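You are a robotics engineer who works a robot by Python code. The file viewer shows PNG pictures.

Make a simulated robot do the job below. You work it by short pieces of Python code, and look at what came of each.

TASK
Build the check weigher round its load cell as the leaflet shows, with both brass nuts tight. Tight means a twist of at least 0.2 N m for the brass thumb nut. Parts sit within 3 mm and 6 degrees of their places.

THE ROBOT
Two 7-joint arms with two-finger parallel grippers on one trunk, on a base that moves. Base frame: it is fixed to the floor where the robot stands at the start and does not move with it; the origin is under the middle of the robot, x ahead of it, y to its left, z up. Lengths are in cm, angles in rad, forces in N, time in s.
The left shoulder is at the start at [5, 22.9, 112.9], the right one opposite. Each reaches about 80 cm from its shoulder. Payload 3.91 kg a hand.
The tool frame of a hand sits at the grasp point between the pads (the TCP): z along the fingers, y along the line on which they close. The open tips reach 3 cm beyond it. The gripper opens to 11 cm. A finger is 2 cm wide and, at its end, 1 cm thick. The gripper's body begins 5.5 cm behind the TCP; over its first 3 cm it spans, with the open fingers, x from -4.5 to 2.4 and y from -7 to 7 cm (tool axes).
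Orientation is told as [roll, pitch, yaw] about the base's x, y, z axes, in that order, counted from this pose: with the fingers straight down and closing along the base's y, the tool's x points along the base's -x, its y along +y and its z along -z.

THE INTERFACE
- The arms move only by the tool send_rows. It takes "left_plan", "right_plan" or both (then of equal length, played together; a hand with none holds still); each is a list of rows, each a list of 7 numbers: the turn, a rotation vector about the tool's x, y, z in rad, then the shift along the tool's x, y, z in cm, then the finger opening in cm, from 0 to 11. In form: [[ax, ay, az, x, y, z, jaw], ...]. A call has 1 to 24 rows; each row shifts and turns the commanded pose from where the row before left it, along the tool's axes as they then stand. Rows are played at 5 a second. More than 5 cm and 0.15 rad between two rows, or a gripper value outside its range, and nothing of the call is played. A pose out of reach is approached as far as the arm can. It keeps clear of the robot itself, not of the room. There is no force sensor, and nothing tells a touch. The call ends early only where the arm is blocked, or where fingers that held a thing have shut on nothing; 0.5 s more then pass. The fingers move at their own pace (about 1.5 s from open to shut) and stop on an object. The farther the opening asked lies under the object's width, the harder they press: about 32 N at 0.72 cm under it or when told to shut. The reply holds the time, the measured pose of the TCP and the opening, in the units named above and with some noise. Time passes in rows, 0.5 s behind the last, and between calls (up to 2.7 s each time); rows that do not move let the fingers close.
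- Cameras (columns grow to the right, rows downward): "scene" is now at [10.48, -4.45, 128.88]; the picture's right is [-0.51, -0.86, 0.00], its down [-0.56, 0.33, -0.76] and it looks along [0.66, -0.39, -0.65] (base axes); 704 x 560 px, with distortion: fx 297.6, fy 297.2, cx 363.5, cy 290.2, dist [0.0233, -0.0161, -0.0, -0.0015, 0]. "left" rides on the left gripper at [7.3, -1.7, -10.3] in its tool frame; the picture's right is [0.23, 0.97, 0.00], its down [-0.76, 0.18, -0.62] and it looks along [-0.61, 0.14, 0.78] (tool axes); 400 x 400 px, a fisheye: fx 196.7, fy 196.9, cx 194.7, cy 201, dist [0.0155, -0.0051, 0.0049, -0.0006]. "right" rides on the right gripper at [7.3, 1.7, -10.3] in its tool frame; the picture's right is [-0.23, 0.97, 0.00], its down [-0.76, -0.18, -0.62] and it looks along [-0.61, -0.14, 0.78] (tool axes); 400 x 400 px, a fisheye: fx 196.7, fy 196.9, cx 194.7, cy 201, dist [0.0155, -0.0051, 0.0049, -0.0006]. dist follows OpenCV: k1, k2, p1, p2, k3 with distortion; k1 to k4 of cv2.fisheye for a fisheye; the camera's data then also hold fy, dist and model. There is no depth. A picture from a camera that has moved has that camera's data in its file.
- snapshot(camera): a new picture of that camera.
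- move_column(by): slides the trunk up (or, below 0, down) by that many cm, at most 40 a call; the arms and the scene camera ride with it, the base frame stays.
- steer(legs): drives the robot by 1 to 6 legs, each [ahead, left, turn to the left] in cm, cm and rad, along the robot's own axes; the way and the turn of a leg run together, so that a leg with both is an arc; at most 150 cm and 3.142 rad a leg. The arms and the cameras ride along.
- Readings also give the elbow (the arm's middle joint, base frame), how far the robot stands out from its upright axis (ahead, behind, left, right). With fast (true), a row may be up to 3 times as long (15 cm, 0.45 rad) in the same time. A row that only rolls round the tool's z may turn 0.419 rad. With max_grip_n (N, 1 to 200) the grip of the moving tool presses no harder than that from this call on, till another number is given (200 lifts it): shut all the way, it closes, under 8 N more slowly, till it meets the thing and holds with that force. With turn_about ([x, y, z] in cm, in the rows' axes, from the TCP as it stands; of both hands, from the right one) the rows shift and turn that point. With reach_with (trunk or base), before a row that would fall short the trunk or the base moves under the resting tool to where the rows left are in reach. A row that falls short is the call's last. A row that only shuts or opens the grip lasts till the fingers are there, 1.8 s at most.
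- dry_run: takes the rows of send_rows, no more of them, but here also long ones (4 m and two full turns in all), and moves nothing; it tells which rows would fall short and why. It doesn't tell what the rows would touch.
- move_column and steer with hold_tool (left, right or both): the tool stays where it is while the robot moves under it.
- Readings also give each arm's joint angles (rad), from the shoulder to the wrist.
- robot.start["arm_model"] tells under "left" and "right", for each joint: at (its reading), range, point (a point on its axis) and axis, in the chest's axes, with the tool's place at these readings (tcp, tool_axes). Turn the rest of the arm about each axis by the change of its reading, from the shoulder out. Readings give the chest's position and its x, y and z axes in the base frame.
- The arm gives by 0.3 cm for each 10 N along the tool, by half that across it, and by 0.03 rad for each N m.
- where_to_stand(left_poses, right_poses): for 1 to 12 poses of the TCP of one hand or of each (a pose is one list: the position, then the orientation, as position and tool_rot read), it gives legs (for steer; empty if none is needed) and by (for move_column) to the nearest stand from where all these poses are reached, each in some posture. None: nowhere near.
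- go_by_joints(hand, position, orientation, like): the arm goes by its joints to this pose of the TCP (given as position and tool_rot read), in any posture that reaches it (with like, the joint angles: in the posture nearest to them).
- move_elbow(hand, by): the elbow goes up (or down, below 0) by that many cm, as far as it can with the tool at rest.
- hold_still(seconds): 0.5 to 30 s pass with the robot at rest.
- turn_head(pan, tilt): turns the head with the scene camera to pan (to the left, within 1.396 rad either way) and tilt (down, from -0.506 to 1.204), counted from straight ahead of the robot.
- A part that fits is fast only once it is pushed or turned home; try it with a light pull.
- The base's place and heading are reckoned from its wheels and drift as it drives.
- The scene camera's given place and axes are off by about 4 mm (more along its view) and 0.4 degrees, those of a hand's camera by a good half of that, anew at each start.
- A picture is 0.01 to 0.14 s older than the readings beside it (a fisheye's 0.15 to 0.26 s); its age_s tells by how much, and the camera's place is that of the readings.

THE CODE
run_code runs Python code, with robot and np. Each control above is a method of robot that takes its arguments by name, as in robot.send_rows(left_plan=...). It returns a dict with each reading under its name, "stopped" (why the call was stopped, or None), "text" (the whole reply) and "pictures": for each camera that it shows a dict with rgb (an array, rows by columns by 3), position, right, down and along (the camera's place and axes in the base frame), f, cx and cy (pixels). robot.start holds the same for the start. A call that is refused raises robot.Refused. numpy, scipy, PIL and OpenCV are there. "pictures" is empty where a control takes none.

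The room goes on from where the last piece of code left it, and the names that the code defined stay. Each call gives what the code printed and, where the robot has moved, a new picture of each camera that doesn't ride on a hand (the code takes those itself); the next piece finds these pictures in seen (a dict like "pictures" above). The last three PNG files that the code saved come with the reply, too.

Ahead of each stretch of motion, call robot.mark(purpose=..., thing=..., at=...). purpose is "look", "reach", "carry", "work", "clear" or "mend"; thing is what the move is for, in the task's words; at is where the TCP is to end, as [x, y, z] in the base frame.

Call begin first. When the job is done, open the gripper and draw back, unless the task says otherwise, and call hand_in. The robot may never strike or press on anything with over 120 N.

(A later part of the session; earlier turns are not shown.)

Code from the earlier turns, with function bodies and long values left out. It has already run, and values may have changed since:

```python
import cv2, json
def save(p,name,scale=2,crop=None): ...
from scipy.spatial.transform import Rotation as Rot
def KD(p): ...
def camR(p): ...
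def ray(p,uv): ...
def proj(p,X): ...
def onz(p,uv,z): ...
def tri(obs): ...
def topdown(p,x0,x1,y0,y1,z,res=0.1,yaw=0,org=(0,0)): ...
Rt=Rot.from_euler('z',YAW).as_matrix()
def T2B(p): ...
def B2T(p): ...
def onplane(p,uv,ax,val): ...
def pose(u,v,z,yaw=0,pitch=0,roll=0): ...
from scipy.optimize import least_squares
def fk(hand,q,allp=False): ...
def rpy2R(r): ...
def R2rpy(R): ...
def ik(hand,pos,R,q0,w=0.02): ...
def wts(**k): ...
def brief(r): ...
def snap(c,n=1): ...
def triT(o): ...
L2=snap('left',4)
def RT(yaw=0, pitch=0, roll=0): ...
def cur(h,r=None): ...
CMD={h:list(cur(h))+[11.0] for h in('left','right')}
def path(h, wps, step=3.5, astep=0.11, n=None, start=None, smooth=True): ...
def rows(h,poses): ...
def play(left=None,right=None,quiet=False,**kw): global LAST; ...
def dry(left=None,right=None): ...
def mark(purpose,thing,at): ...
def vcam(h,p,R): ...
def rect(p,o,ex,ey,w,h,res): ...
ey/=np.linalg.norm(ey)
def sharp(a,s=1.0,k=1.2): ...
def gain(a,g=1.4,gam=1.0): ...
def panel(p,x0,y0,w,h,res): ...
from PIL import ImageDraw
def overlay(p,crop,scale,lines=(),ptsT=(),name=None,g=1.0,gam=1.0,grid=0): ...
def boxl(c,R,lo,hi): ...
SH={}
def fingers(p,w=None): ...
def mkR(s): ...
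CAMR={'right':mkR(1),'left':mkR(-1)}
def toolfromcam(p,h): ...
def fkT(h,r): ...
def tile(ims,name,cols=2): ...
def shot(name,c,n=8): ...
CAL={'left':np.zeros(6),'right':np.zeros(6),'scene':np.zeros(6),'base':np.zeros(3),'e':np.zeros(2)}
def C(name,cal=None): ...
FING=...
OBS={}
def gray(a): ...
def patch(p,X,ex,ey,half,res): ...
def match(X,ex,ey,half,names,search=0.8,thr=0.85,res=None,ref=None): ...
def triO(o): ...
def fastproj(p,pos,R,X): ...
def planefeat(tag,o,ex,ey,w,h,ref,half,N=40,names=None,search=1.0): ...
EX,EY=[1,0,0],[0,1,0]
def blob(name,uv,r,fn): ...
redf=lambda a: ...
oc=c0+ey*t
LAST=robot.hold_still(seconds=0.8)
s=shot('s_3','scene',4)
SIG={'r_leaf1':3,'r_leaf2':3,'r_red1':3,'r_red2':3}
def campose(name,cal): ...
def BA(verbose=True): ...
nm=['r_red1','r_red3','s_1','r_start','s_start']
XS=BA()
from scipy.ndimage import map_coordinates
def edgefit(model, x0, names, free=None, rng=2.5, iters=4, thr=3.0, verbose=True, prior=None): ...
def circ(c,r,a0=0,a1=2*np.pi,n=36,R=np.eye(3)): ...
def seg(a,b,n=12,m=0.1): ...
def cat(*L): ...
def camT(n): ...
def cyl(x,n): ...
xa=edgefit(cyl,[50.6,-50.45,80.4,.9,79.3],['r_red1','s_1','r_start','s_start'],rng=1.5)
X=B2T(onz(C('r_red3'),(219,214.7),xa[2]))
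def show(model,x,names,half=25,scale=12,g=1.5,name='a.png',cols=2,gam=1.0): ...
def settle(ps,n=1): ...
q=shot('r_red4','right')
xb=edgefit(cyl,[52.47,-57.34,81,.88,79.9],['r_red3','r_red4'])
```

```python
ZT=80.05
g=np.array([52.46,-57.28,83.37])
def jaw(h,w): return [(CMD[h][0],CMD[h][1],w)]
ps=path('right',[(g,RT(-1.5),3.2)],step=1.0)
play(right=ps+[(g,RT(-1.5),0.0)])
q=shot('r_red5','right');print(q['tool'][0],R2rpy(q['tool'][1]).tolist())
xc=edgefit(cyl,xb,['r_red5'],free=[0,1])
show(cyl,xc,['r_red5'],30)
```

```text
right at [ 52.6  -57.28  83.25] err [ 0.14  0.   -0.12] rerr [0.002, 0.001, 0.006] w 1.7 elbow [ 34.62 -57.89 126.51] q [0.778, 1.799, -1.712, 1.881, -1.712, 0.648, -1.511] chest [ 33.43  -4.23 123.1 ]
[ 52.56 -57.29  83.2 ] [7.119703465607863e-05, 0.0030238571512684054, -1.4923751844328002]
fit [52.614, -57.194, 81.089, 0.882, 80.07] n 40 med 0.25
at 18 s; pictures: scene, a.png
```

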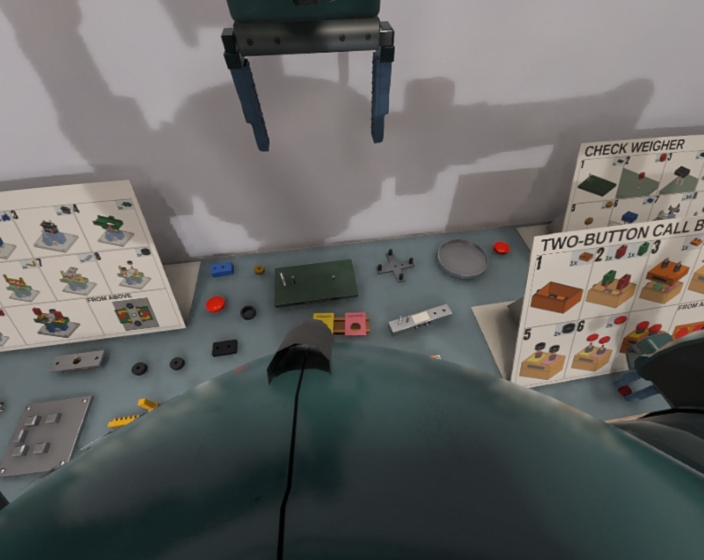

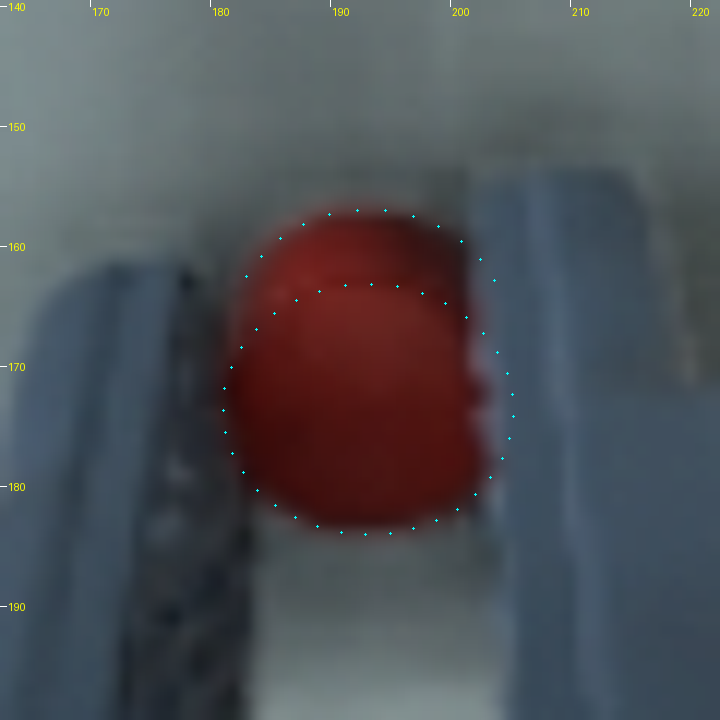

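```python
print('peg',triO({'s_1':(333,276.3),'l_0':(185.8,140),'s_start':(318.8,245)}))
print('pin top',triO({'s_1':(292.1,276.3),'l_0':(218,148.6),'s_start':(286.5,243.3)}))
print('stud top',triO({'s_1':(280.6,272.3),'l_0':(226.3,153.5),'s_start':(277.3,239.3)}))
print('plate FL',triO({'s_1':(274.6,304),'l_0':(237.8,132.5)}),'BR',triO({'s_1':(351,258.7),'l_0':(165.5,153)}))
print('black',triO({'s_1':(224.5,346.6),'l_0':(278.5,115.3)}))
for u in(99.5,101,102.5):
    pass
s3,l0=C('s_1'),C('l_0')
L2['cam']='left';L2['w']=11;L2['tool']=toolfromcam(L2,'left');SH['l_00']=L2
save(np.vstack([rect(C(n),[101,25,110],[0,-1,0],[0,0,-1],80,36,0.08) for n in('s_1','l_00')]),'a.png',1)
pr=path('right',[([52.3,-56.5,88],None),([52.5,-46,94],None),([57,-27,96],RT(-1.4)),([79,-11,93],RT(-1.2))],n=20)
plf=path('left',[([73,6,119],RT(0.9),9),([73.5,15,104],RT(2.0),7)],n=16)
dry(right=pr);dry(left=plf)
```

```text
peg (array([87.16, -5.23, 81.8 ]), [array([ 0.1, -0.1]), array([0.1, 0. ]), array([0.1, 0. ])])
pin top (array([86.87,  3.89, 83.79]), [array([0.4, 0.2]), array([0.2, 0.2]), array([-0.1, -0.1])])
stud top (array([87.16,  6.17, 85.25]), [array([0.3, 0.4]), array([0.2, 0.2]), array([-0. , -0.1])])
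plate FL (array([81.53,  8.35, 81.45]), [array([-0., -0.]), array([-0., -0.])]) BR (array([ 92.79, -10.24,  80.9 ]), [array([ 0.1, -0. ]), array([0.1, 0. ])])
black (array([73.17, 18.5 , 80.47]), [array([0., 0.]), array([0., 0.])])
right hand would fall short: row 8, 9, 10, 11 (row 8: joint 4 at its end (1 is at the shoulder); short by 3.4 cm and 0.017 rad; another posture of the arm reaches the last pose; with reach_with the robot looks for a place from which the rows are in reach)
every row is in reach
at 18 s; pictures: scene, a.png
```

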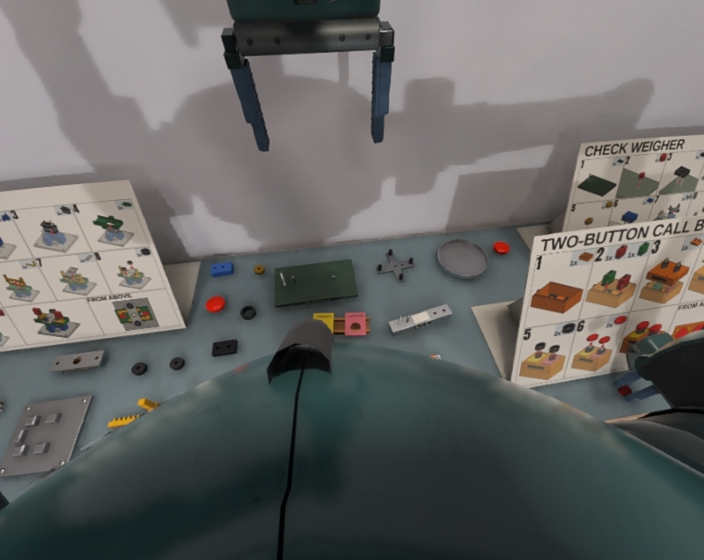

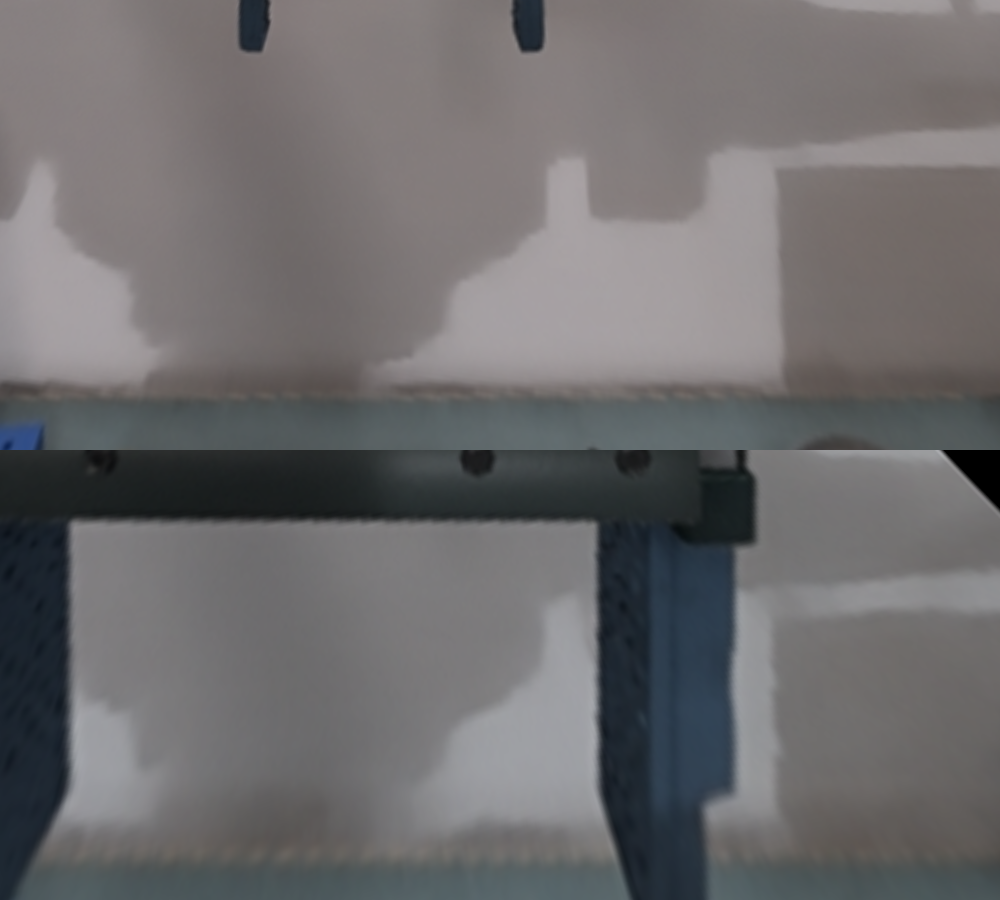

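```python
pr=path('right',[([52.4,-56.3,87],None),([53,-46,90.5],None),([54.5,-37,91.7],None),([58.5,-27,92.3],RT(-1.4)),([79,-11,92],RT(-1.2))],n=20)
t=robot.dry_run(right_plan=rows('right',pr),left_plan=rows('left',settle(plf,4)))['text'];print(t)
if 'every row' in t:
    mark('carry','red stop',[87.2,-5.2,84.3])
    play(right=settle(pr),left=plf)
    a=shot('r_p1','right');b=shot('l_b1','left');save(a,'a.png',2.5);save(b,'b.png',2.5)
    for q in(a,b): print(q['tool'][0],R2rpy(q['tool'][1]).tolist())
```

```text
right hand would fall short: row 8, 9 (row 8: joint 4 at its end (1 is at the shoulder); short by 0.8 cm and 0.0 rad; another posture of the arm reaches the last pose; with reach_with the robot looks for a place from which the rows are in reach)
at 18 s; pictures: scene
```

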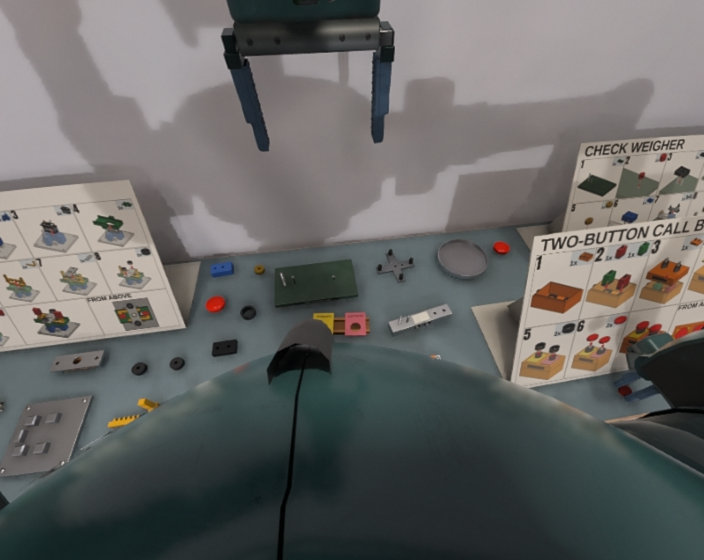

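```python
pr=path('right',[([52.4,-56.3,87],None),([53,-46,90],RT(-1.5)),([54,-37,91],Rot.from_euler('y',0.13).as_matrix()@RT(-1.5)),([58.5,-27,92],Rot.from_euler('y',0.13).as_matrix()@RT(-1.45)),([79,-11,92],RT(-1.2))],n=20)
t=robot.dry_run(right_plan=rows('right',pr),left_plan=rows('left',settle(plf,4)))['text'];print(t)
if 'every row' in t:
    mark('carry','red stop',[87.2,-5.2,84.3])
    play(right=settle(pr),left=plf)
    a=shot('r_p1','right');b=shot('l_b1','left');save(a,'a.png',2.5);save(b,'b.png',2.5)
    for q in(a,b): print(q['tool'][0],R2rpy(q['tool'][1]).tolist())
```

```text
every row is in reach
left at [ 73.55  14.97 103.9 ] err [ 0.05 -0.03 -0.1 ] rerr [-0.003, 0.004, -0.001] w 6.91 elbow [ 59.5   40.25 130.44] q [1.97, 0.84, -2.049, 2.047, -1.403, 1.299, -0.019] chest [ 33.48  -4.25 123.01]
right at [ 78.95 -11.11  91.94] err [-0.05 -0.11 -0.06] rerr [0.003, -0.006, 0.007] w 1.7 elbow [ 65.43 -38.35 111.8 ] q [1.168, 0.419, -1.424, 1.616, -1.941, 1.559, -0.778] chest [ 33.48  -4.25 123.01]
[ 78.97 -11.07  91.94] [0.007247773569551086, 0.0025671973464418407, -1.1937513108654445]
[ 73.52  15.04 103.9 ] [0.003762634075785476, 0.00227139630633455, 1.9971184916872209]
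at 22 s; pictures: scene, a.png, b.png
```

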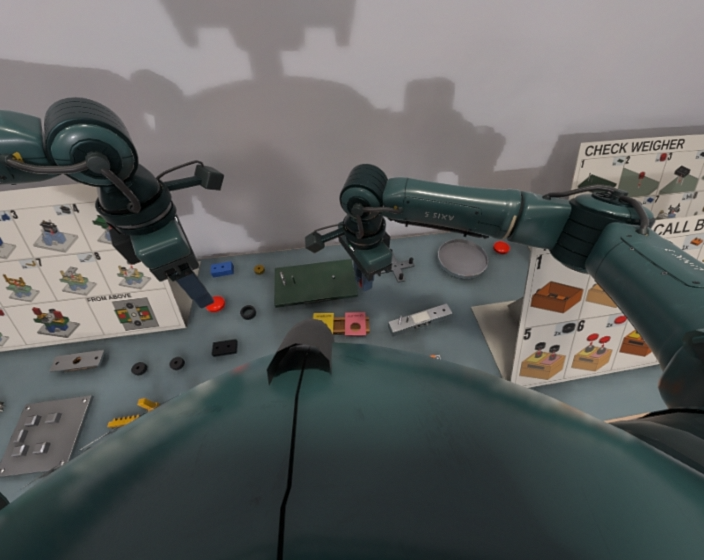

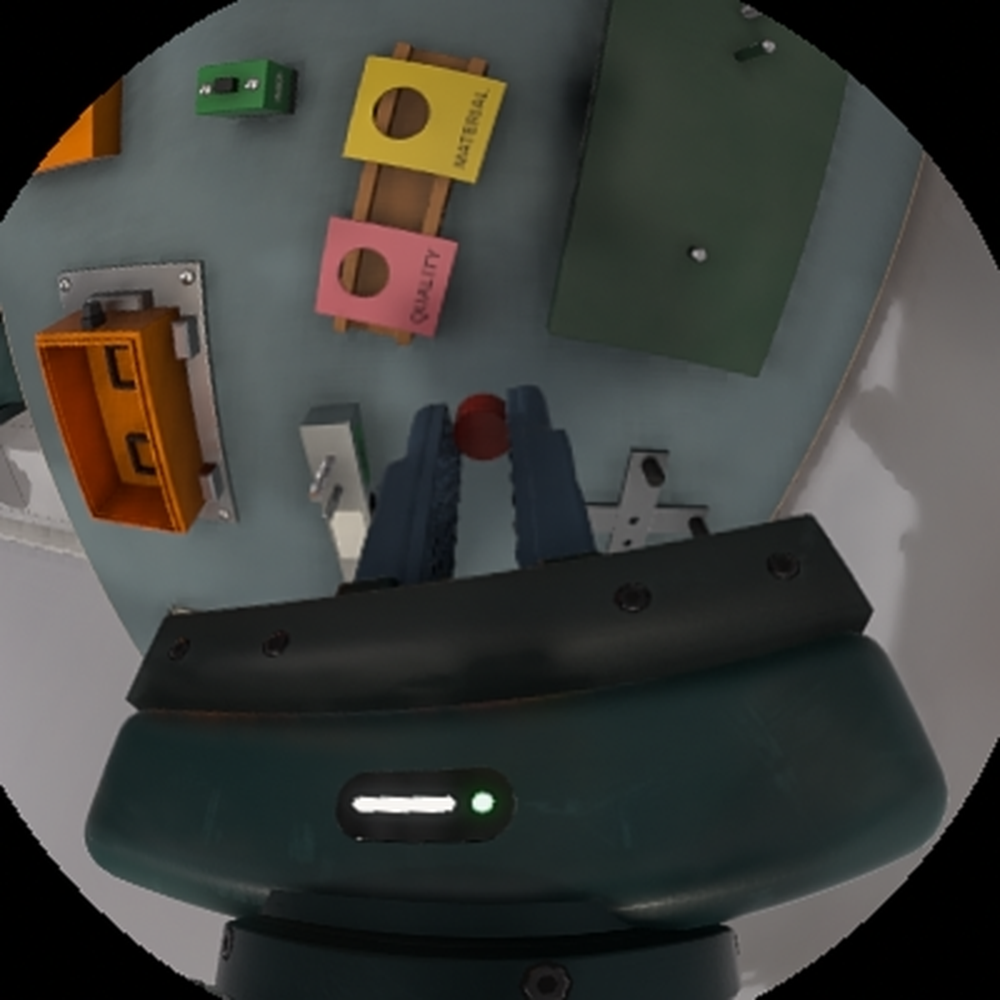

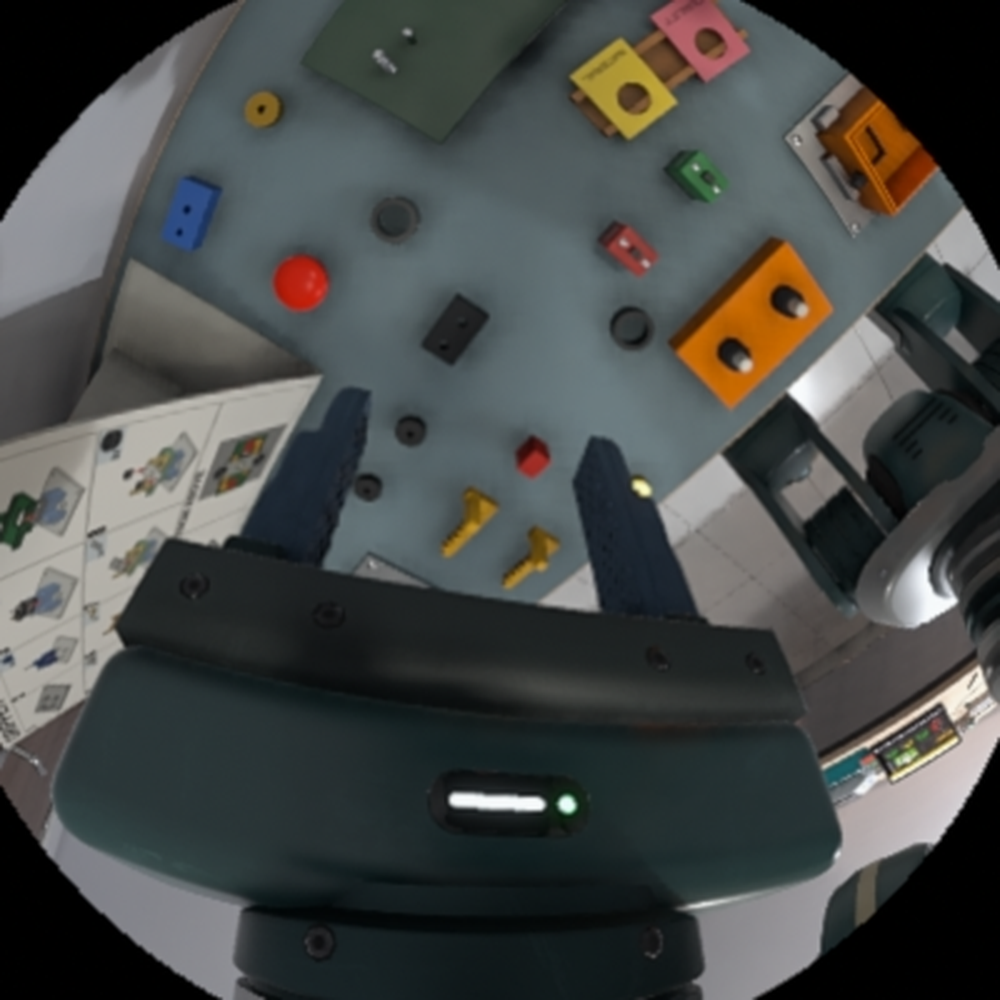

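```python
s=shot('s_4','scene',4)
m=match([70,-38.5,103.5],[0,-1,0],ey,2.2,['s_1','s_4'],ref='s_1');print({n:m[n]-proj(C(n),T2B([70,-38.5,103.5])) for n in m})
LAST=robot.move_elbow(hand='right',by=9);brief(LAST)
pr=path('right',[([87.1,-5.4,88.8],RT(-1.2))],step=2.5)
plf=path('left',[([73.2,18.0,95],RT(2.7),7)],n=5)
t=robot.dry_run(right_plan=rows('right',pr))['text'];print(t)
if 'every row' in t:
    play(right=settle(pr),left=plf)
    a=shot('r_p2','right');b=shot('l_b2','left');save(a,'a.png',2.5);save(b,'b.png',2.5)
    for q in(a,b): print(q['tool'][0],R2rpy(q['tool'][1]).tolist())
```

```text
{}
stopped None t 23.3 base [30.95, -14.44, -0.313] chestT [ 33.46  -4.3  123.04]
  left T [ 73.58  15.01 103.88] rot [0.005, 0.001, 1.999] w 6.91 elbowT [ 59.66  40.57 130.7 ] q [1.969, 0.84, -2.051, 2.047, -1.407, 1.295, -0.017]
  right T [ 78.96 -11.05  91.94] rot [0.003, 0.003, -1.194] w 1.7 elbowT [ 67.91 -37.12 120.87] q [1.508, 0.389, -1.876, 1.609, -1.644, 1.243, -0.71]
every row is in reach
left at [73.12 17.87 94.86] err [-0.08 -0.13 -0.14] rerr [-0.005, 0.003, 0.002] w 6.91 elbow [ 59.41  41.23 126.75] q [1.817, 0.876, -2.19, 2.023, -1.609, 1.117, 0.668] chest [ 33.64  -4.24 123.08]
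right at [86.91 -5.48 88.68] err [-0.19 -0.08 -0.12] rerr [0.004, -0.002, 0.006] w 1.7 elbow [ 68.82 -27.53 117.21] q [1.398, 0.075, -1.829, 1.014, -1.576, 1.248, -0.988] chest [ 33.64  -4.24 123.08]
[86.97 -5.45 88.67] [0.0007383959216401559, 0.0019281362349743425, -1.193995887243834]
[73.11 17.98 94.85] [0.004587141027529329, -0.002002561440683781, 2.7023869459432]
at 25 s; pictures: scene, a.png, b.png
```

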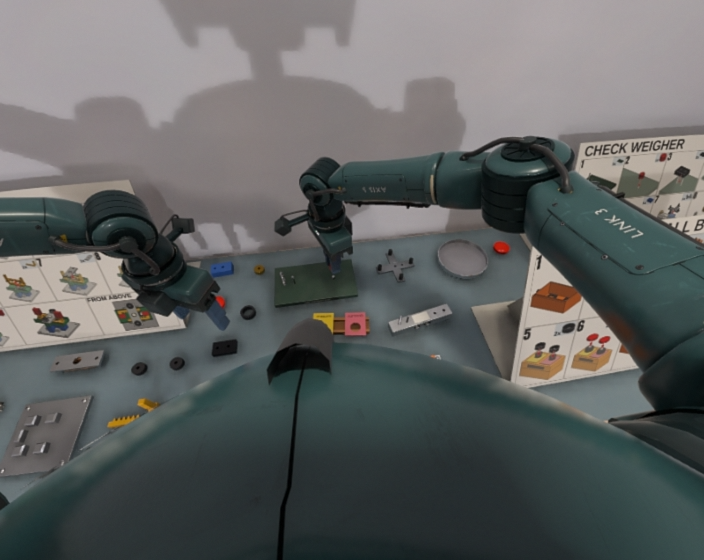

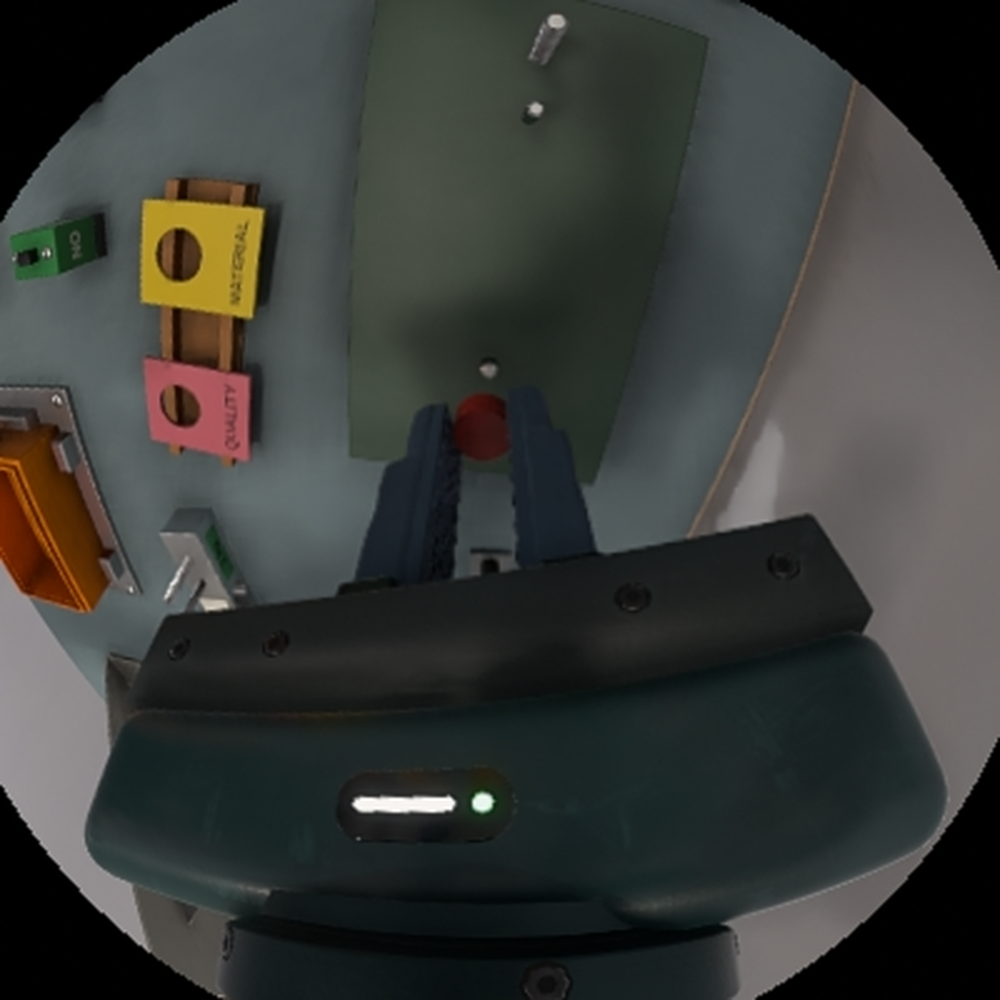

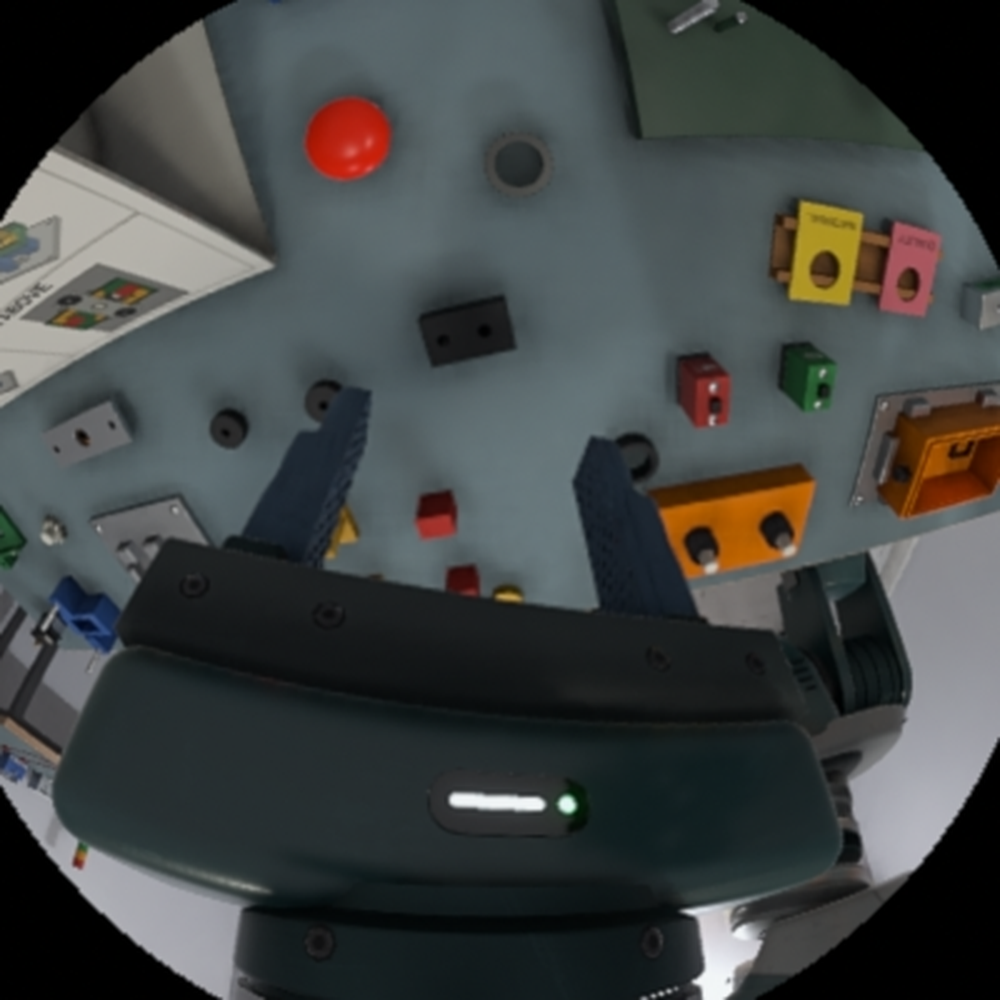

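```python
FE={}
def sweep(ref,uv,others,half,zs=np.arange(79.8,86.5,0.1)):
    c=C(ref);cs=[C(n) for n in others];best=(-2,None)
    for z in zs:
        X=B2T(onz(c,uv,z));a,ok,sv=patch(c,X,EX,EY,half,half/8)
        if not ok: continue
        a=gray(a);sc=[]
        for q in cs:
            b,ok,sv=patch(q,X,EX,EY,half,half/8)
            if ok: sc.append(max(cv2.matchTemplate(gray(b),a,cv2.TM_CCOEFF_NORMED)[0,0],0)**4)
        if sc and sum(sc)>best[0]: best=(sum(sc),X)
    return best
def addfeat(k,ref,uv,others,half=0.7):
    sc,X=sweep(ref,np.array(uv)/2.5-0.3,[n for n in others if n!=ref],half);FE[k]=[X,half]
def rematch(names,keys=None,thr=0.9,search=0.35):
    for k in keys or FE:
        X,half=FE[k];OBS[k]=match(X,EX,EY,half,names,search=search,thr=thr)
NM=['r_p1','r_p2','l_b1','l_b2','l_0','s_1']
for i,uv in enumerate([(368,55),(506,80),(476,182),(343,156),(330,218),(458,241),(432,337),(316,311),(478,125),(426,285),(188,277),(65,285),(548,333),(758,376),(402,113),(362,272),(302,424)]): addfeat(f'A{i}','r_p1',uv,NM[:4],1.0)
for i,uv in enumerate([(640,137),(700,370),(815,482),(180,497),(92,520),(83,438),(228,432),(437,525),(270,265),(519,163)]): addfeat(f'B{i}','l_b2',uv,NM,1.2)
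for i,uv in enumerate([(262,108),(305,62),(670,343),(731,407),(833,309),(186,210)]): addfeat(f'C{i}','l_b1',uv,NM,1.2)
addfeat('black','l_b2',(466,335),NM,2.8)
rematch(NM,search=0.6)
for n in NM[:5]+['r_red3','r_red4']: SIG[n]=1
XS=BA()
for k in FE:
    if k in XS: FE[k][0]=XS[k]
rematch(NM);XS=BA()
for k in FE:
    if k in XS: FE[k][0]=XS[k];print(k,XS[k],list(OBS[k]),np.abs(triO(OBS[k])[1]).max())
print({k:np.round(v,3).tolist() for k,v in CAL.items() if k[0]=='@'})
```

```text
left [0.3049, -0.3573, -0.6012, -0.0007, 0.002, 0.0008] sd [0.035, 0.0382, 0.0694, 0.002, 0.0014, 0.0012]
right [0.1264, 0.0598, -0.0212, 0.0017, 0.0014, -0.001] sd [0.0251, 0.0291, 0.0626, 0.0011, 0.0011, 0.0008]
scene [0.3252, 0.1098, -1.1797, -0.0056, 0.0004, -0.0024] sd [0.0958, 0.0763, 0.0598, 0.001, 0.0012, 0.0008]
base [-0.2744, 0.1038, 0.0015] sd [0.0718, 0.0877, 0.0011]
e [0.112, -0.0207] sd [0.0222, 0.0156]
left offset in tool [ 0.71  0.15 -0.25]
right offset in tool [-0.06  0.12 -0.05]
{'l_0': (36, 0.17), 'l_b1': (12, 0.23), 'l_b2': (12, 0.14), 'r_leaf1': (26, 0.03), 'r_leaf2': (25, 0.04), 'r_p1': (14, 0.11), 'r_p2': (10, 0.17), 'r_red1': (13, 0.07), 'r_red3': (7, 0.05), 'r_start': (22, 0.05), 's_1': (66, 0.14), 's_start': (30, 0.14)}
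fing [[0.2, -0.5], [0.3, -0.4], [0.1, 0.1], [-0.4, -0.6], [-0.3, 0.4], [0.2, 0.6], [0.2, 0.2], [-0.1, 0.1], [-0.2, 0.3], [0.2, -0.2], [-0.3, 0.1]]
left [0.2992, -0.3598, -0.5996, -0.0008, 0.0023, 0.0007] sd [0.0346, 0.0377, 0.0682, 0.002, 0.0014, 0.0012]
right [0.1256, 0.0602, -0.0212, 0.0017, 0.0015, -0.001] sd [0.025, 0.0289, 0.062, 0.0011, 0.0011, 0.0008]
scene [0.3353, 0.1153, -1.1838, -0.0056, 0.0002, -0.0025] sd [0.0954, 0.0755, 0.0594, 0.001, 0.0012, 0.0008]
base [-0.2763, 0.0995, 0.0015] sd [0.0713, 0.0874, 0.0011]
e [0.1118, -0.0208] sd [0.0221, 0.0156]
left offset in tool [ 0.71  0.14 -0.24]
right offset in tool [-0.06  0.11 -0.05]
{'l_0': (37, 0.17), 'l_b1': (13, 0.18), 'l_b2': (11, 0.12), 'r_leaf1': (26, 0.03), 'r_leaf2': (25, 0.04), 'r_p1': (14, 0.11), 'r_p2': (10, 0.17), 'r_red1': (13, 0.07), 'r_red3': (7, 0.05), 'r_start': (22, 0.05), 's_1': (66, 0.14), 's_start': (30, 0.14)}
fing [[0.2, -0.5], [0.3, -0.4], [0.1, 0.1], [-0.4, -0.6], [-0.3, 0.4], [0.2, 0.6], [0.2, 0.2], [-0.1, 0.1], [-0.2, 0.3], [0.2, -0.2], [-0.3, 0.2]]
A0 [72.72  0.85 81.27] ['r_p1', 'r_p2', 'l_b2', 'l_b1', 'l_0'] 0.2
A1 [78.22  0.33 81.33] ['r_p2', 'r_p1', 'l_b2', 'l_b1', 'l_0'] 0.4
A2 [77.66 -4.19 81.31] ['r_p1', 'r_p2', 'l_b1', 'l_b2', 's_1', 'l_0'] 0.5
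A3 [72.19 -3.52 81.3 ] ['r_p1', 'r_p2', 'l_b1', 'l_b2', 'l_0'] 0.2
A4 [71.82 -6.17 81.3 ] ['r_p1', 'r_p2', 'l_b1', 'l_b2', 's_1', 'l_0'] 0.5
A5 [77.31 -6.7  81.33] ['r_p1', 'r_p2', 's_1', 'l_0'] 0.3
A7 [ 71.3  -10.39  81.32] ['r_p1', 'r_p2', 'l_b2', 'l_0'] 0.3
A8 [77.4  -1.79 81.35] ['r_p1', 'r_p2'] 0.0
A10 [64.2  -9.12 80.31] ['r_p1', 'l_b1'] 0.1
A12 [ 81.82 -10.26  81.17] ['r_p1', 'r_p2', 'l_0'] 1.0
A13 [93.08 -9.62 81.51] ['r_p2', 'r_p1', 'l_0'] 0.4
A14 [74.4  -1.6  81.34] ['r_p1', 'l_b1', 'l_b2', 'l_0'] 0.2
A15 [73.39 -8.45 81.33] ['r_p1', 'l_b1', 's_1', 'l_0'] 0.2
A16 [ 70.73 -15.89  82.05] ['r_p1', 's_1', 'l_0'] 0.3
B5 [74.39 47.08 81.23] ['s_1', 'l_b2'] 0.0
B6 [71.01 34.25 81.22] ['l_b2', 'l_b1'] 0.1
B8 [79.42 27.73 80.35] ['l_b2', 'l_b1', 's_1', 'l_0'] 0.5
C1 [92.47  8.27 80.85] ['l_b1', 's_1', 'l_0'] 1.1
C5 [94.54 21.25 81.55] ['l_b1', 's_1'] 0.3
black [72.8  18.74 80.34] ['l_b2', 'l_b1', 's_1', 'l_0'] 0.2
{'@r_leaf1': [0.018, -0.045, 0.038, 0.003, 0.001, 0.0], '@r_leaf2': [-0.035, 0.008, -0.031, -0.003, -0.002, -0.001], '@r_red1': [0.1, 0.015, 0.005, 0.0, 0.002, 0.003], '@l_0': [0.003, 0.029, -0.014, -0.001, 0.0, -0.0], '@l_b1': [0.005, -0.007, -0.009, 0.001, 0.0, 0.0], '@l_b2': [0.01, -0.063, 0.02, 0.001, -0.0, -0.0], '@r_p1': [-0.011, -0.009, 0.011, 0.0, -0.001, -0.0], '@r_p2': [-0.016, -0.001, -0.033, 0.0, -0.001, 0.0], '@r_red3': [-0.002, 0.008, 0.006, -0.0, -0.0, 0.0]}
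at 25 s; pictures: none, as the robot has not moved
```

```python
def zoomT(X,names,half=15,scale=14,g=1.6,gam=0.9,lines=(),ptsT=(),name='a.png',cols=3):
    ims=[]
    for n in names:
        c=C(n);u,v=proj(c,T2B(X)).round().astype(int);im=overlay(c,(u-half,v-half,u+half,v+half),scale,lines,ptsT,g=g,gam=gam,grid=5 if half<20 else 10);ImageDraw.Draw(im).text((im.width-60,im.height-14),n);ims.append(im)
    tile(ims,name,min(cols,len(ims)))
def Rz(a): return Rot.from_euler('z',a).as_matrix()
def vis(n,X,w=None):
    # mask of points not hidden by the own gripper / outside picture
    c=C(n);uv=proj(c,T2B(X));H,W=c['rgb'].shape[:2];ok=(uv.min(1)>3)&(uv[:,0]<W-4)&(uv[:,1]<H-4)
    if c['cam']!='scene':
        ok&=np.hypot(uv[:,0]-c['cx'],uv[:,1]-c['cy'])<212
        Pp,R=c['tool'];o=(camT(n)-Pp)@R;d=(X-Pp)@R-o;w=c['w']/2
        for lo,hi in[([-1.15,w-.1,-6],[1.15,w+1.25,3.15]),([-1.15,-w-1.25,-6],[1.15,-w+.1,3.15]),([-1.2,w,-6],[1.2,w+1.9,0.5]),([-1.2,-w-1.9,-6],[1.2,-w,0.5]),([-4.5,-7.5,-9],[2.2,7.5,-5.1])]:
            t1=(np.array(lo)-o)/d;t2=(np.array(hi)-o)/d;a=np.minimum(t1,t2).max(1);b=np.maximum(t1,t2).min(1);ok&=~((a<b)&(a<1)&(b>0))
    return ok
def masked(model,x0):
    cache={}
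    def m(x,n):
        if n not in cache: cache[n]=vis(n,model(np.array(x0,float),n)[0])
        X,T=model(x,n);return X[cache[n]],T[cache[n]]
    return m
def rectm(x,n=None,N=24):
    u,v,z,a,hu,hv=x[:6];V=np.array([[hu,hv,0],[hu,-hv,0],[-hu,-hv,0],[-hu,hv,0]])@Rz(a).T+[u,v,z]
    return cat(*[seg(V[i],V[(i+1)%4],N,0.06) for i in range(4)])
x0=[87.2,-0.9,81.1,0.03,5.5,9.25]
xpl=edgefit(masked(rectm,x0),x0,['r_p1','r_p2','l_b1'],rng=3)
show(masked(rectm,xpl),xpl,['r_p1','r_p2'],105,3.4,name='b.png')
zoomT([87.16,-5.23,81.5],['r_p1','r_p2'],12,24,ptsT=[[87.16,-5.23,81.8]])
```

```text
fit [87.028, -0.765, 81.713, 0.01, 5.403, 9.354] n 156 med 0.18
at 25 s; pictures: b.png, a.png
```

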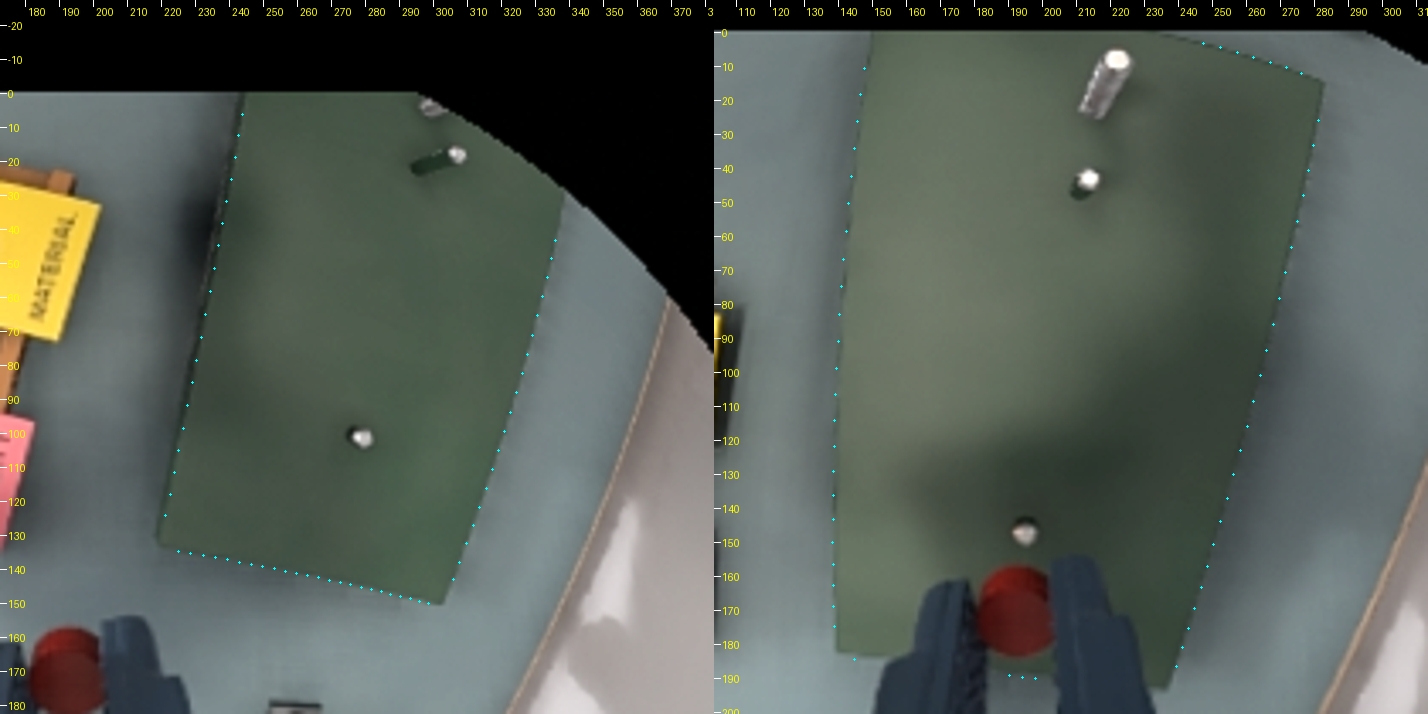

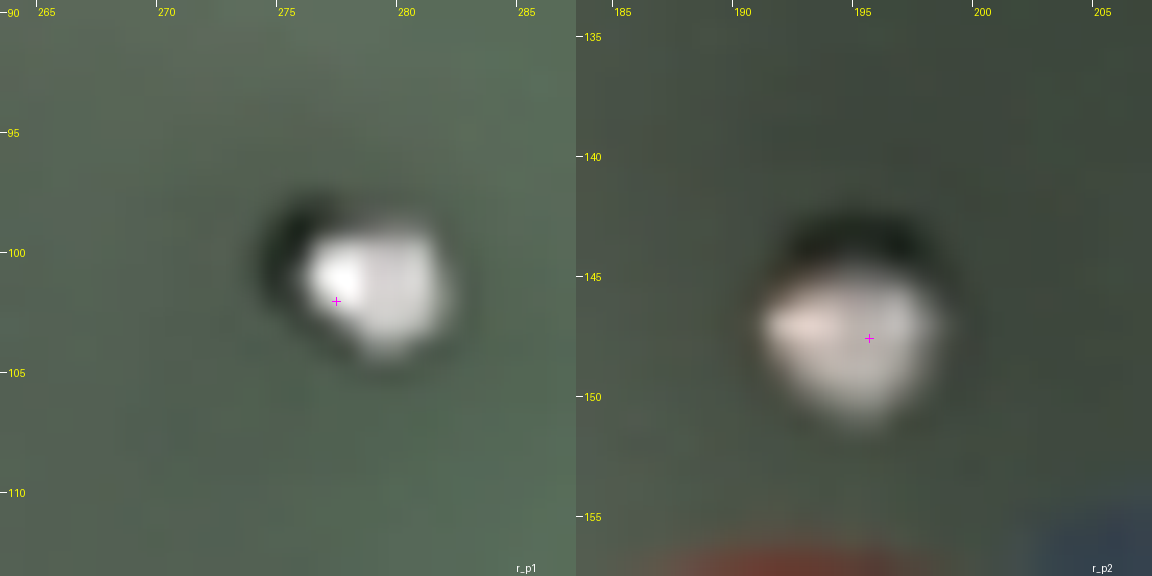

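```python
peg,e=triO({'r_p1':(278.9,101.3),'r_p2':(194.9,147.5)});print(peg,e)
print(triO({'r_p1':(278.9,101.3),'r_p2':(194.9,147.5),'s_1':(333,276.3),'l_0':(185.8,140),'s_start':(318.8,245)}))
xb=edgefit(cyl,xb,['r_red3','r_red4'])
def inhand(model):
    def m(x,n):
        Pp,R=SH[n]['tool'];c0={k:v for k,v in CAL.items() if k[0]!='@'};p0,Ra=campose(n,c0);p1,Rb=campose(n,CAL);M=Rt.T@Rb@Ra.T@Rt
        X,T=model(x,(B2T(p0)-Pp)@R);return (X@R.T+Pp-B2T(p0))@M.T+B2T(p1),T@R.T@M.T
    return m
def cylH(x,cam):
    a,b,zt,r,zb=x;return cat(circ([a,b,zt],r,-1.0,0.7,14),circ([a,b,zt],r,2.3,4.2,14),circ([a,b,zb],r,-0.9,0.6,14))
zt=SH['r_red5']['tool'][0][2]-xb[2]
for n in('r_red5','r_p1','r_p2'):
    xh=edgefit(inhand(cylH),[0.1,0,zt,.89,zt+1.03],[n],free=[0,1,3,4])
show(inhand(cylH),xh,['r_p2'],22)
print(SH['r_p2']['tool'][0])
```

```text
[87.07 -5.06 82.26] [array([-0.1, -0.2]), array([0.1, 0.2])]
(array([87.12, -5.13, 82.01]), [array([-0.7,  0.1]), array([ 0.6, -0.1]), array([ 0. , -0.1]), array([ 0.2, -0. ]), array([ 0. , -0.1])])
fit [52.427, -57.199, 81.238, 0.88, 80.225] n 98 med 0.2
fit [0.171, 0.051, 1.96, 0.866, 2.973] n 42 med 0.11
fit [0.192, 0.043, 1.96, 0.869, 2.924] n 42 med 0.1
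fit [0.21, 0.061, 1.96, 0.879, 2.859] n 42 med 0.09
[86.97 -5.45 88.67]
at 25 s; pictures: a.png
```

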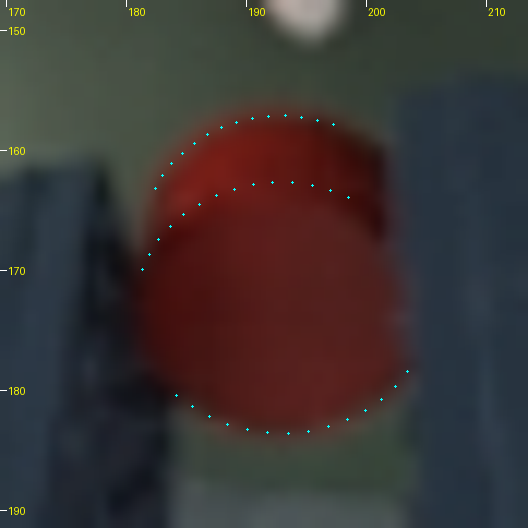

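```python
def now(h): return toolfromcam(robot.snapshot(camera=h)['pictures'][h],h)
def comp(h,p,R):
    # command that should bring the measured pose to (p,R), given the present tracking error
    a,A=now(h);return np.array(p,float)+(CMD[h][0]-a),(CMD[h][1]@A.T)@R
def rep(h,p=None,R=None):
    a,A=now(h);print(h,'now',np.round(a,3).tolist(),'rpy',np.round(R2rpy(A),4).tolist(),'cmd-now',np.round(CMD[h][0]-a,3).tolist(),'' if p is None else ('off',np.round(a-p,3).tolist()),'w',LAST[h+'_width'])
    return a,A
def to(h,p,R,step=1.0,j=None,st=1,**kw):
    c,Rc=comp(h,p,R);play(**{h:settle(path(h,[(c,Rc,j)],step=step),st)},quiet=True,**kw);return rep(h,np.array(p,float))
tg=np.array([87.12,-5.26,85.9])
to('right',tg,RT(-1.2))
a=shot('r_p3','right');b=shot('l_b2b','left');s=shot('s_5','scene')
zoomT(peg,['r_p3','s_5'],24,14,ptsT=[peg])
```

```text
right now [87.177, -5.107, 86.132] rpy [0.0052, -0.0014, -1.2035] cmd-now [0.068, -0.098, -0.106] ('off', [0.057, 0.153, 0.232]) w 1.7
at 26 s; pictures: scene, a.png
```

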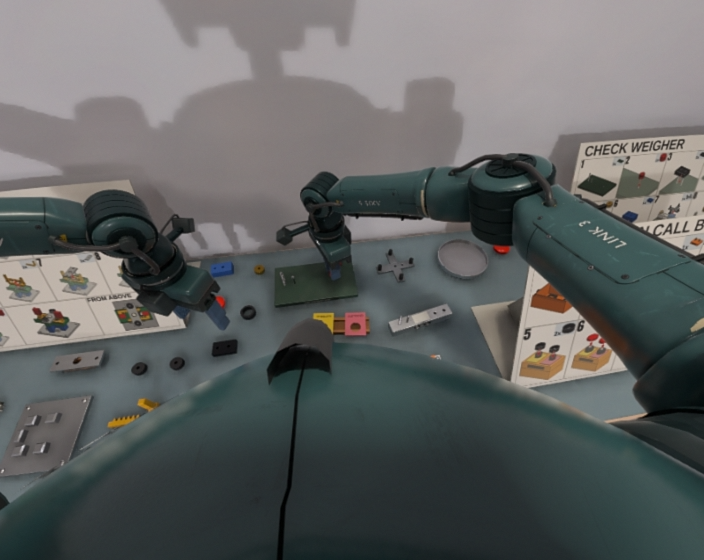

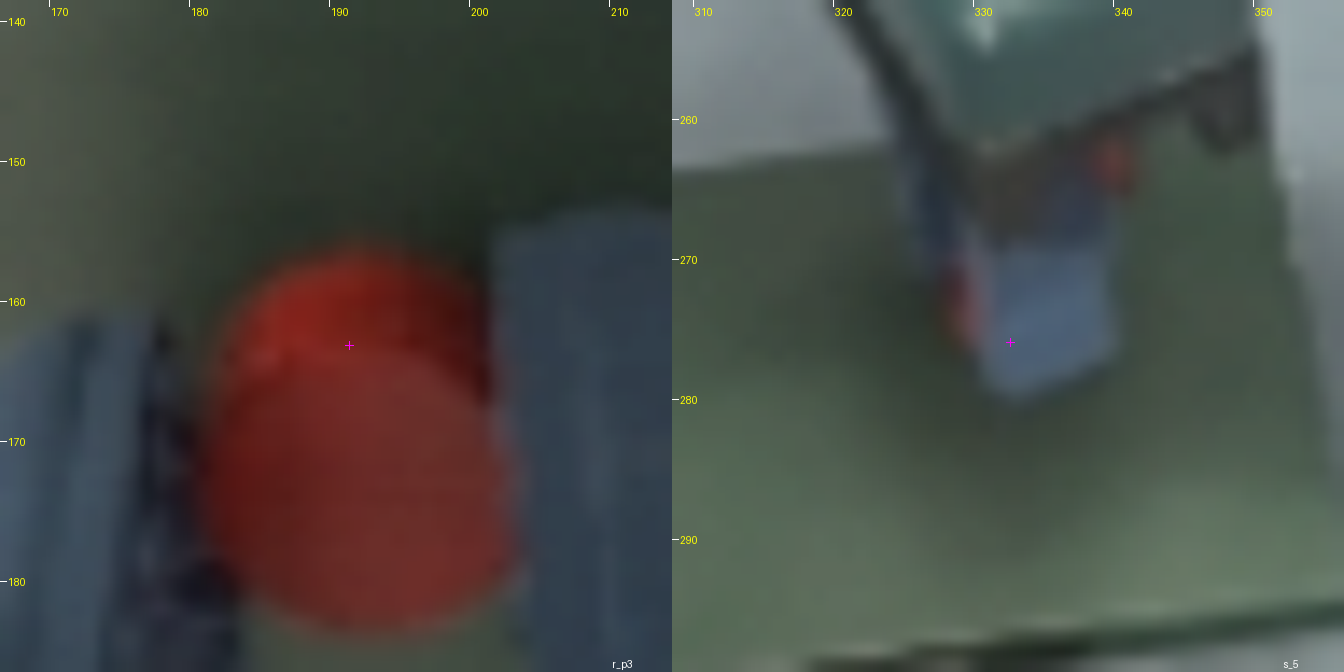

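```python
def locate(n,refs,keys=None,verbose=True,apply=True):
    # pose of shot n from landmarks
    Xs=[];U=[]
    for k in keys or FE:
        if k not in XS: continue
        X,half=FE[k]
        for rf in refs:
            if rf not in OBS[k]: continue
            m=match(X,EX,EY,half,[rf,n],search=.5,thr=.9,ref=rf)
            if m: Xs.append(X);U.append(m[n]+OBS[k][rf]*0);break
    Xs=T2B(np.array(Xs));U=np.array(U)
    def f(d):
        c=dict(CAL);c['@'+n]=d;return np.r_[(fastproj(SH[n],*campose(n,c),Xs)-U).ravel()/.25,d/np.r_[[.1]*3,[.002]*3]]
    s=least_squares(f,np.zeros(6),loss='soft_l1');R=Rt.T@SH[n]['_R']
    if apply: CAL['@'+n]=s.x
    print(n,len(U),'shift',R@s.x[:3],'rot',np.round(R@s.x[3:],4).tolist(),'rms',round(float(np.sqrt((s.fun[:-6]**2).mean())*.25),2))
locate('r_p3',['r_p2']);print(Rt.T@SH['r_p2']['_R']@CAL['@r_p2'][:3])
print(cur('right')[0],fkT('right',LAST)[0],LAST['right_joint angles'],B2T(LAST['chest position']),B2T(LAST['right_elbow']))
rep('right')
```

```text
r_p3 9 shift [-0.07 -0.12 -0.07] rot [-0.0004, -0.0013, -0.002] rms 0.48
[-0.02  0.02  0.03]
[87.08 -5.17 86.09] [87.23 -5.11 86.16] [1.347, 0.037, -1.843, 0.935, -1.593, 1.21, -1.007] [ 33.64  -4.24 123.08] [ 68.27 -26.66 115.64]
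right now [87.177, -5.107, 86.132] rpy [0.0052, -0.0014, -1.2035] cmd-now [0.068, -0.098, -0.106]  w 1.7
at 26 s; pictures: none, as the robot has not moved
```

```python
a=shot('r_p3','right')
for i,uv in enumerate([(535,109),(555,21),(708,37),(350,456),(595,483)]): addfeat(f'D{i}','r_p2',uv,['r_p1','r_p3'],0.6 if i<2 else 1.0)
NM=['r_p1','r_p2','r_p3','l_b1','l_b2','l_0','s_1'];SIG['r_p3']=2
for n in SIG: SIG[n]=max(SIG[n],1.7)
rematch(NM,search=.5);XS=BA()
for k in FE:
    if k in XS:
        FE[k][0]=XS[k]
        if 'r_p3' in OBS[k]: print(k,XS[k],dict(zip(OBS[k],[e.tolist() for e in triO(OBS[k])[1]])))
for n in NM[:5]: print(n,Rt.T@SH[n]['_R']@CAL['@'+n][:3],np.round(Rt.T@SH[n]['_R']@CAL['@'+n][3:],4).tolist())
save(a,'a.png',2.5)
```

```text
Traceback (most recent call last):
  File "code38", line 6, in <module>
    rematch(NM,search=.5);XS=BA()
    ~~~~~~~^^^^^^^^^^^^^^
  File "code33", line 18, in rematch
    X,half=FE[k];OBS[k]=match(X,EX,EY,half,names,search=search,thr=thr)
                        ~~~~~^^^^^^^^^^^^^^^^^^^^^^^^^^^^^^^^^^^^^^^^^^
  File "code19", line 37, in match
    c=C(n);a,ok,sv=patch(c,X,ex,ey,half+search,res)
                   ~~~~~^^^^^^^^^^^^^^^^^^^^^^^^^^^
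  File "code19", line 25, in patch
    W=np.array(X)+A[...,None]*np.array(ex)+B[...,None]*np.array(ey)
      ~~~~~~~~~~~^~~~~~~~~~~~~~~~~~~~~~~~~
TypeError: unsupported operand type(s) for +: 'NoneType' and 'float'
at 26 s; pictures: none, as the robot has not moved
```

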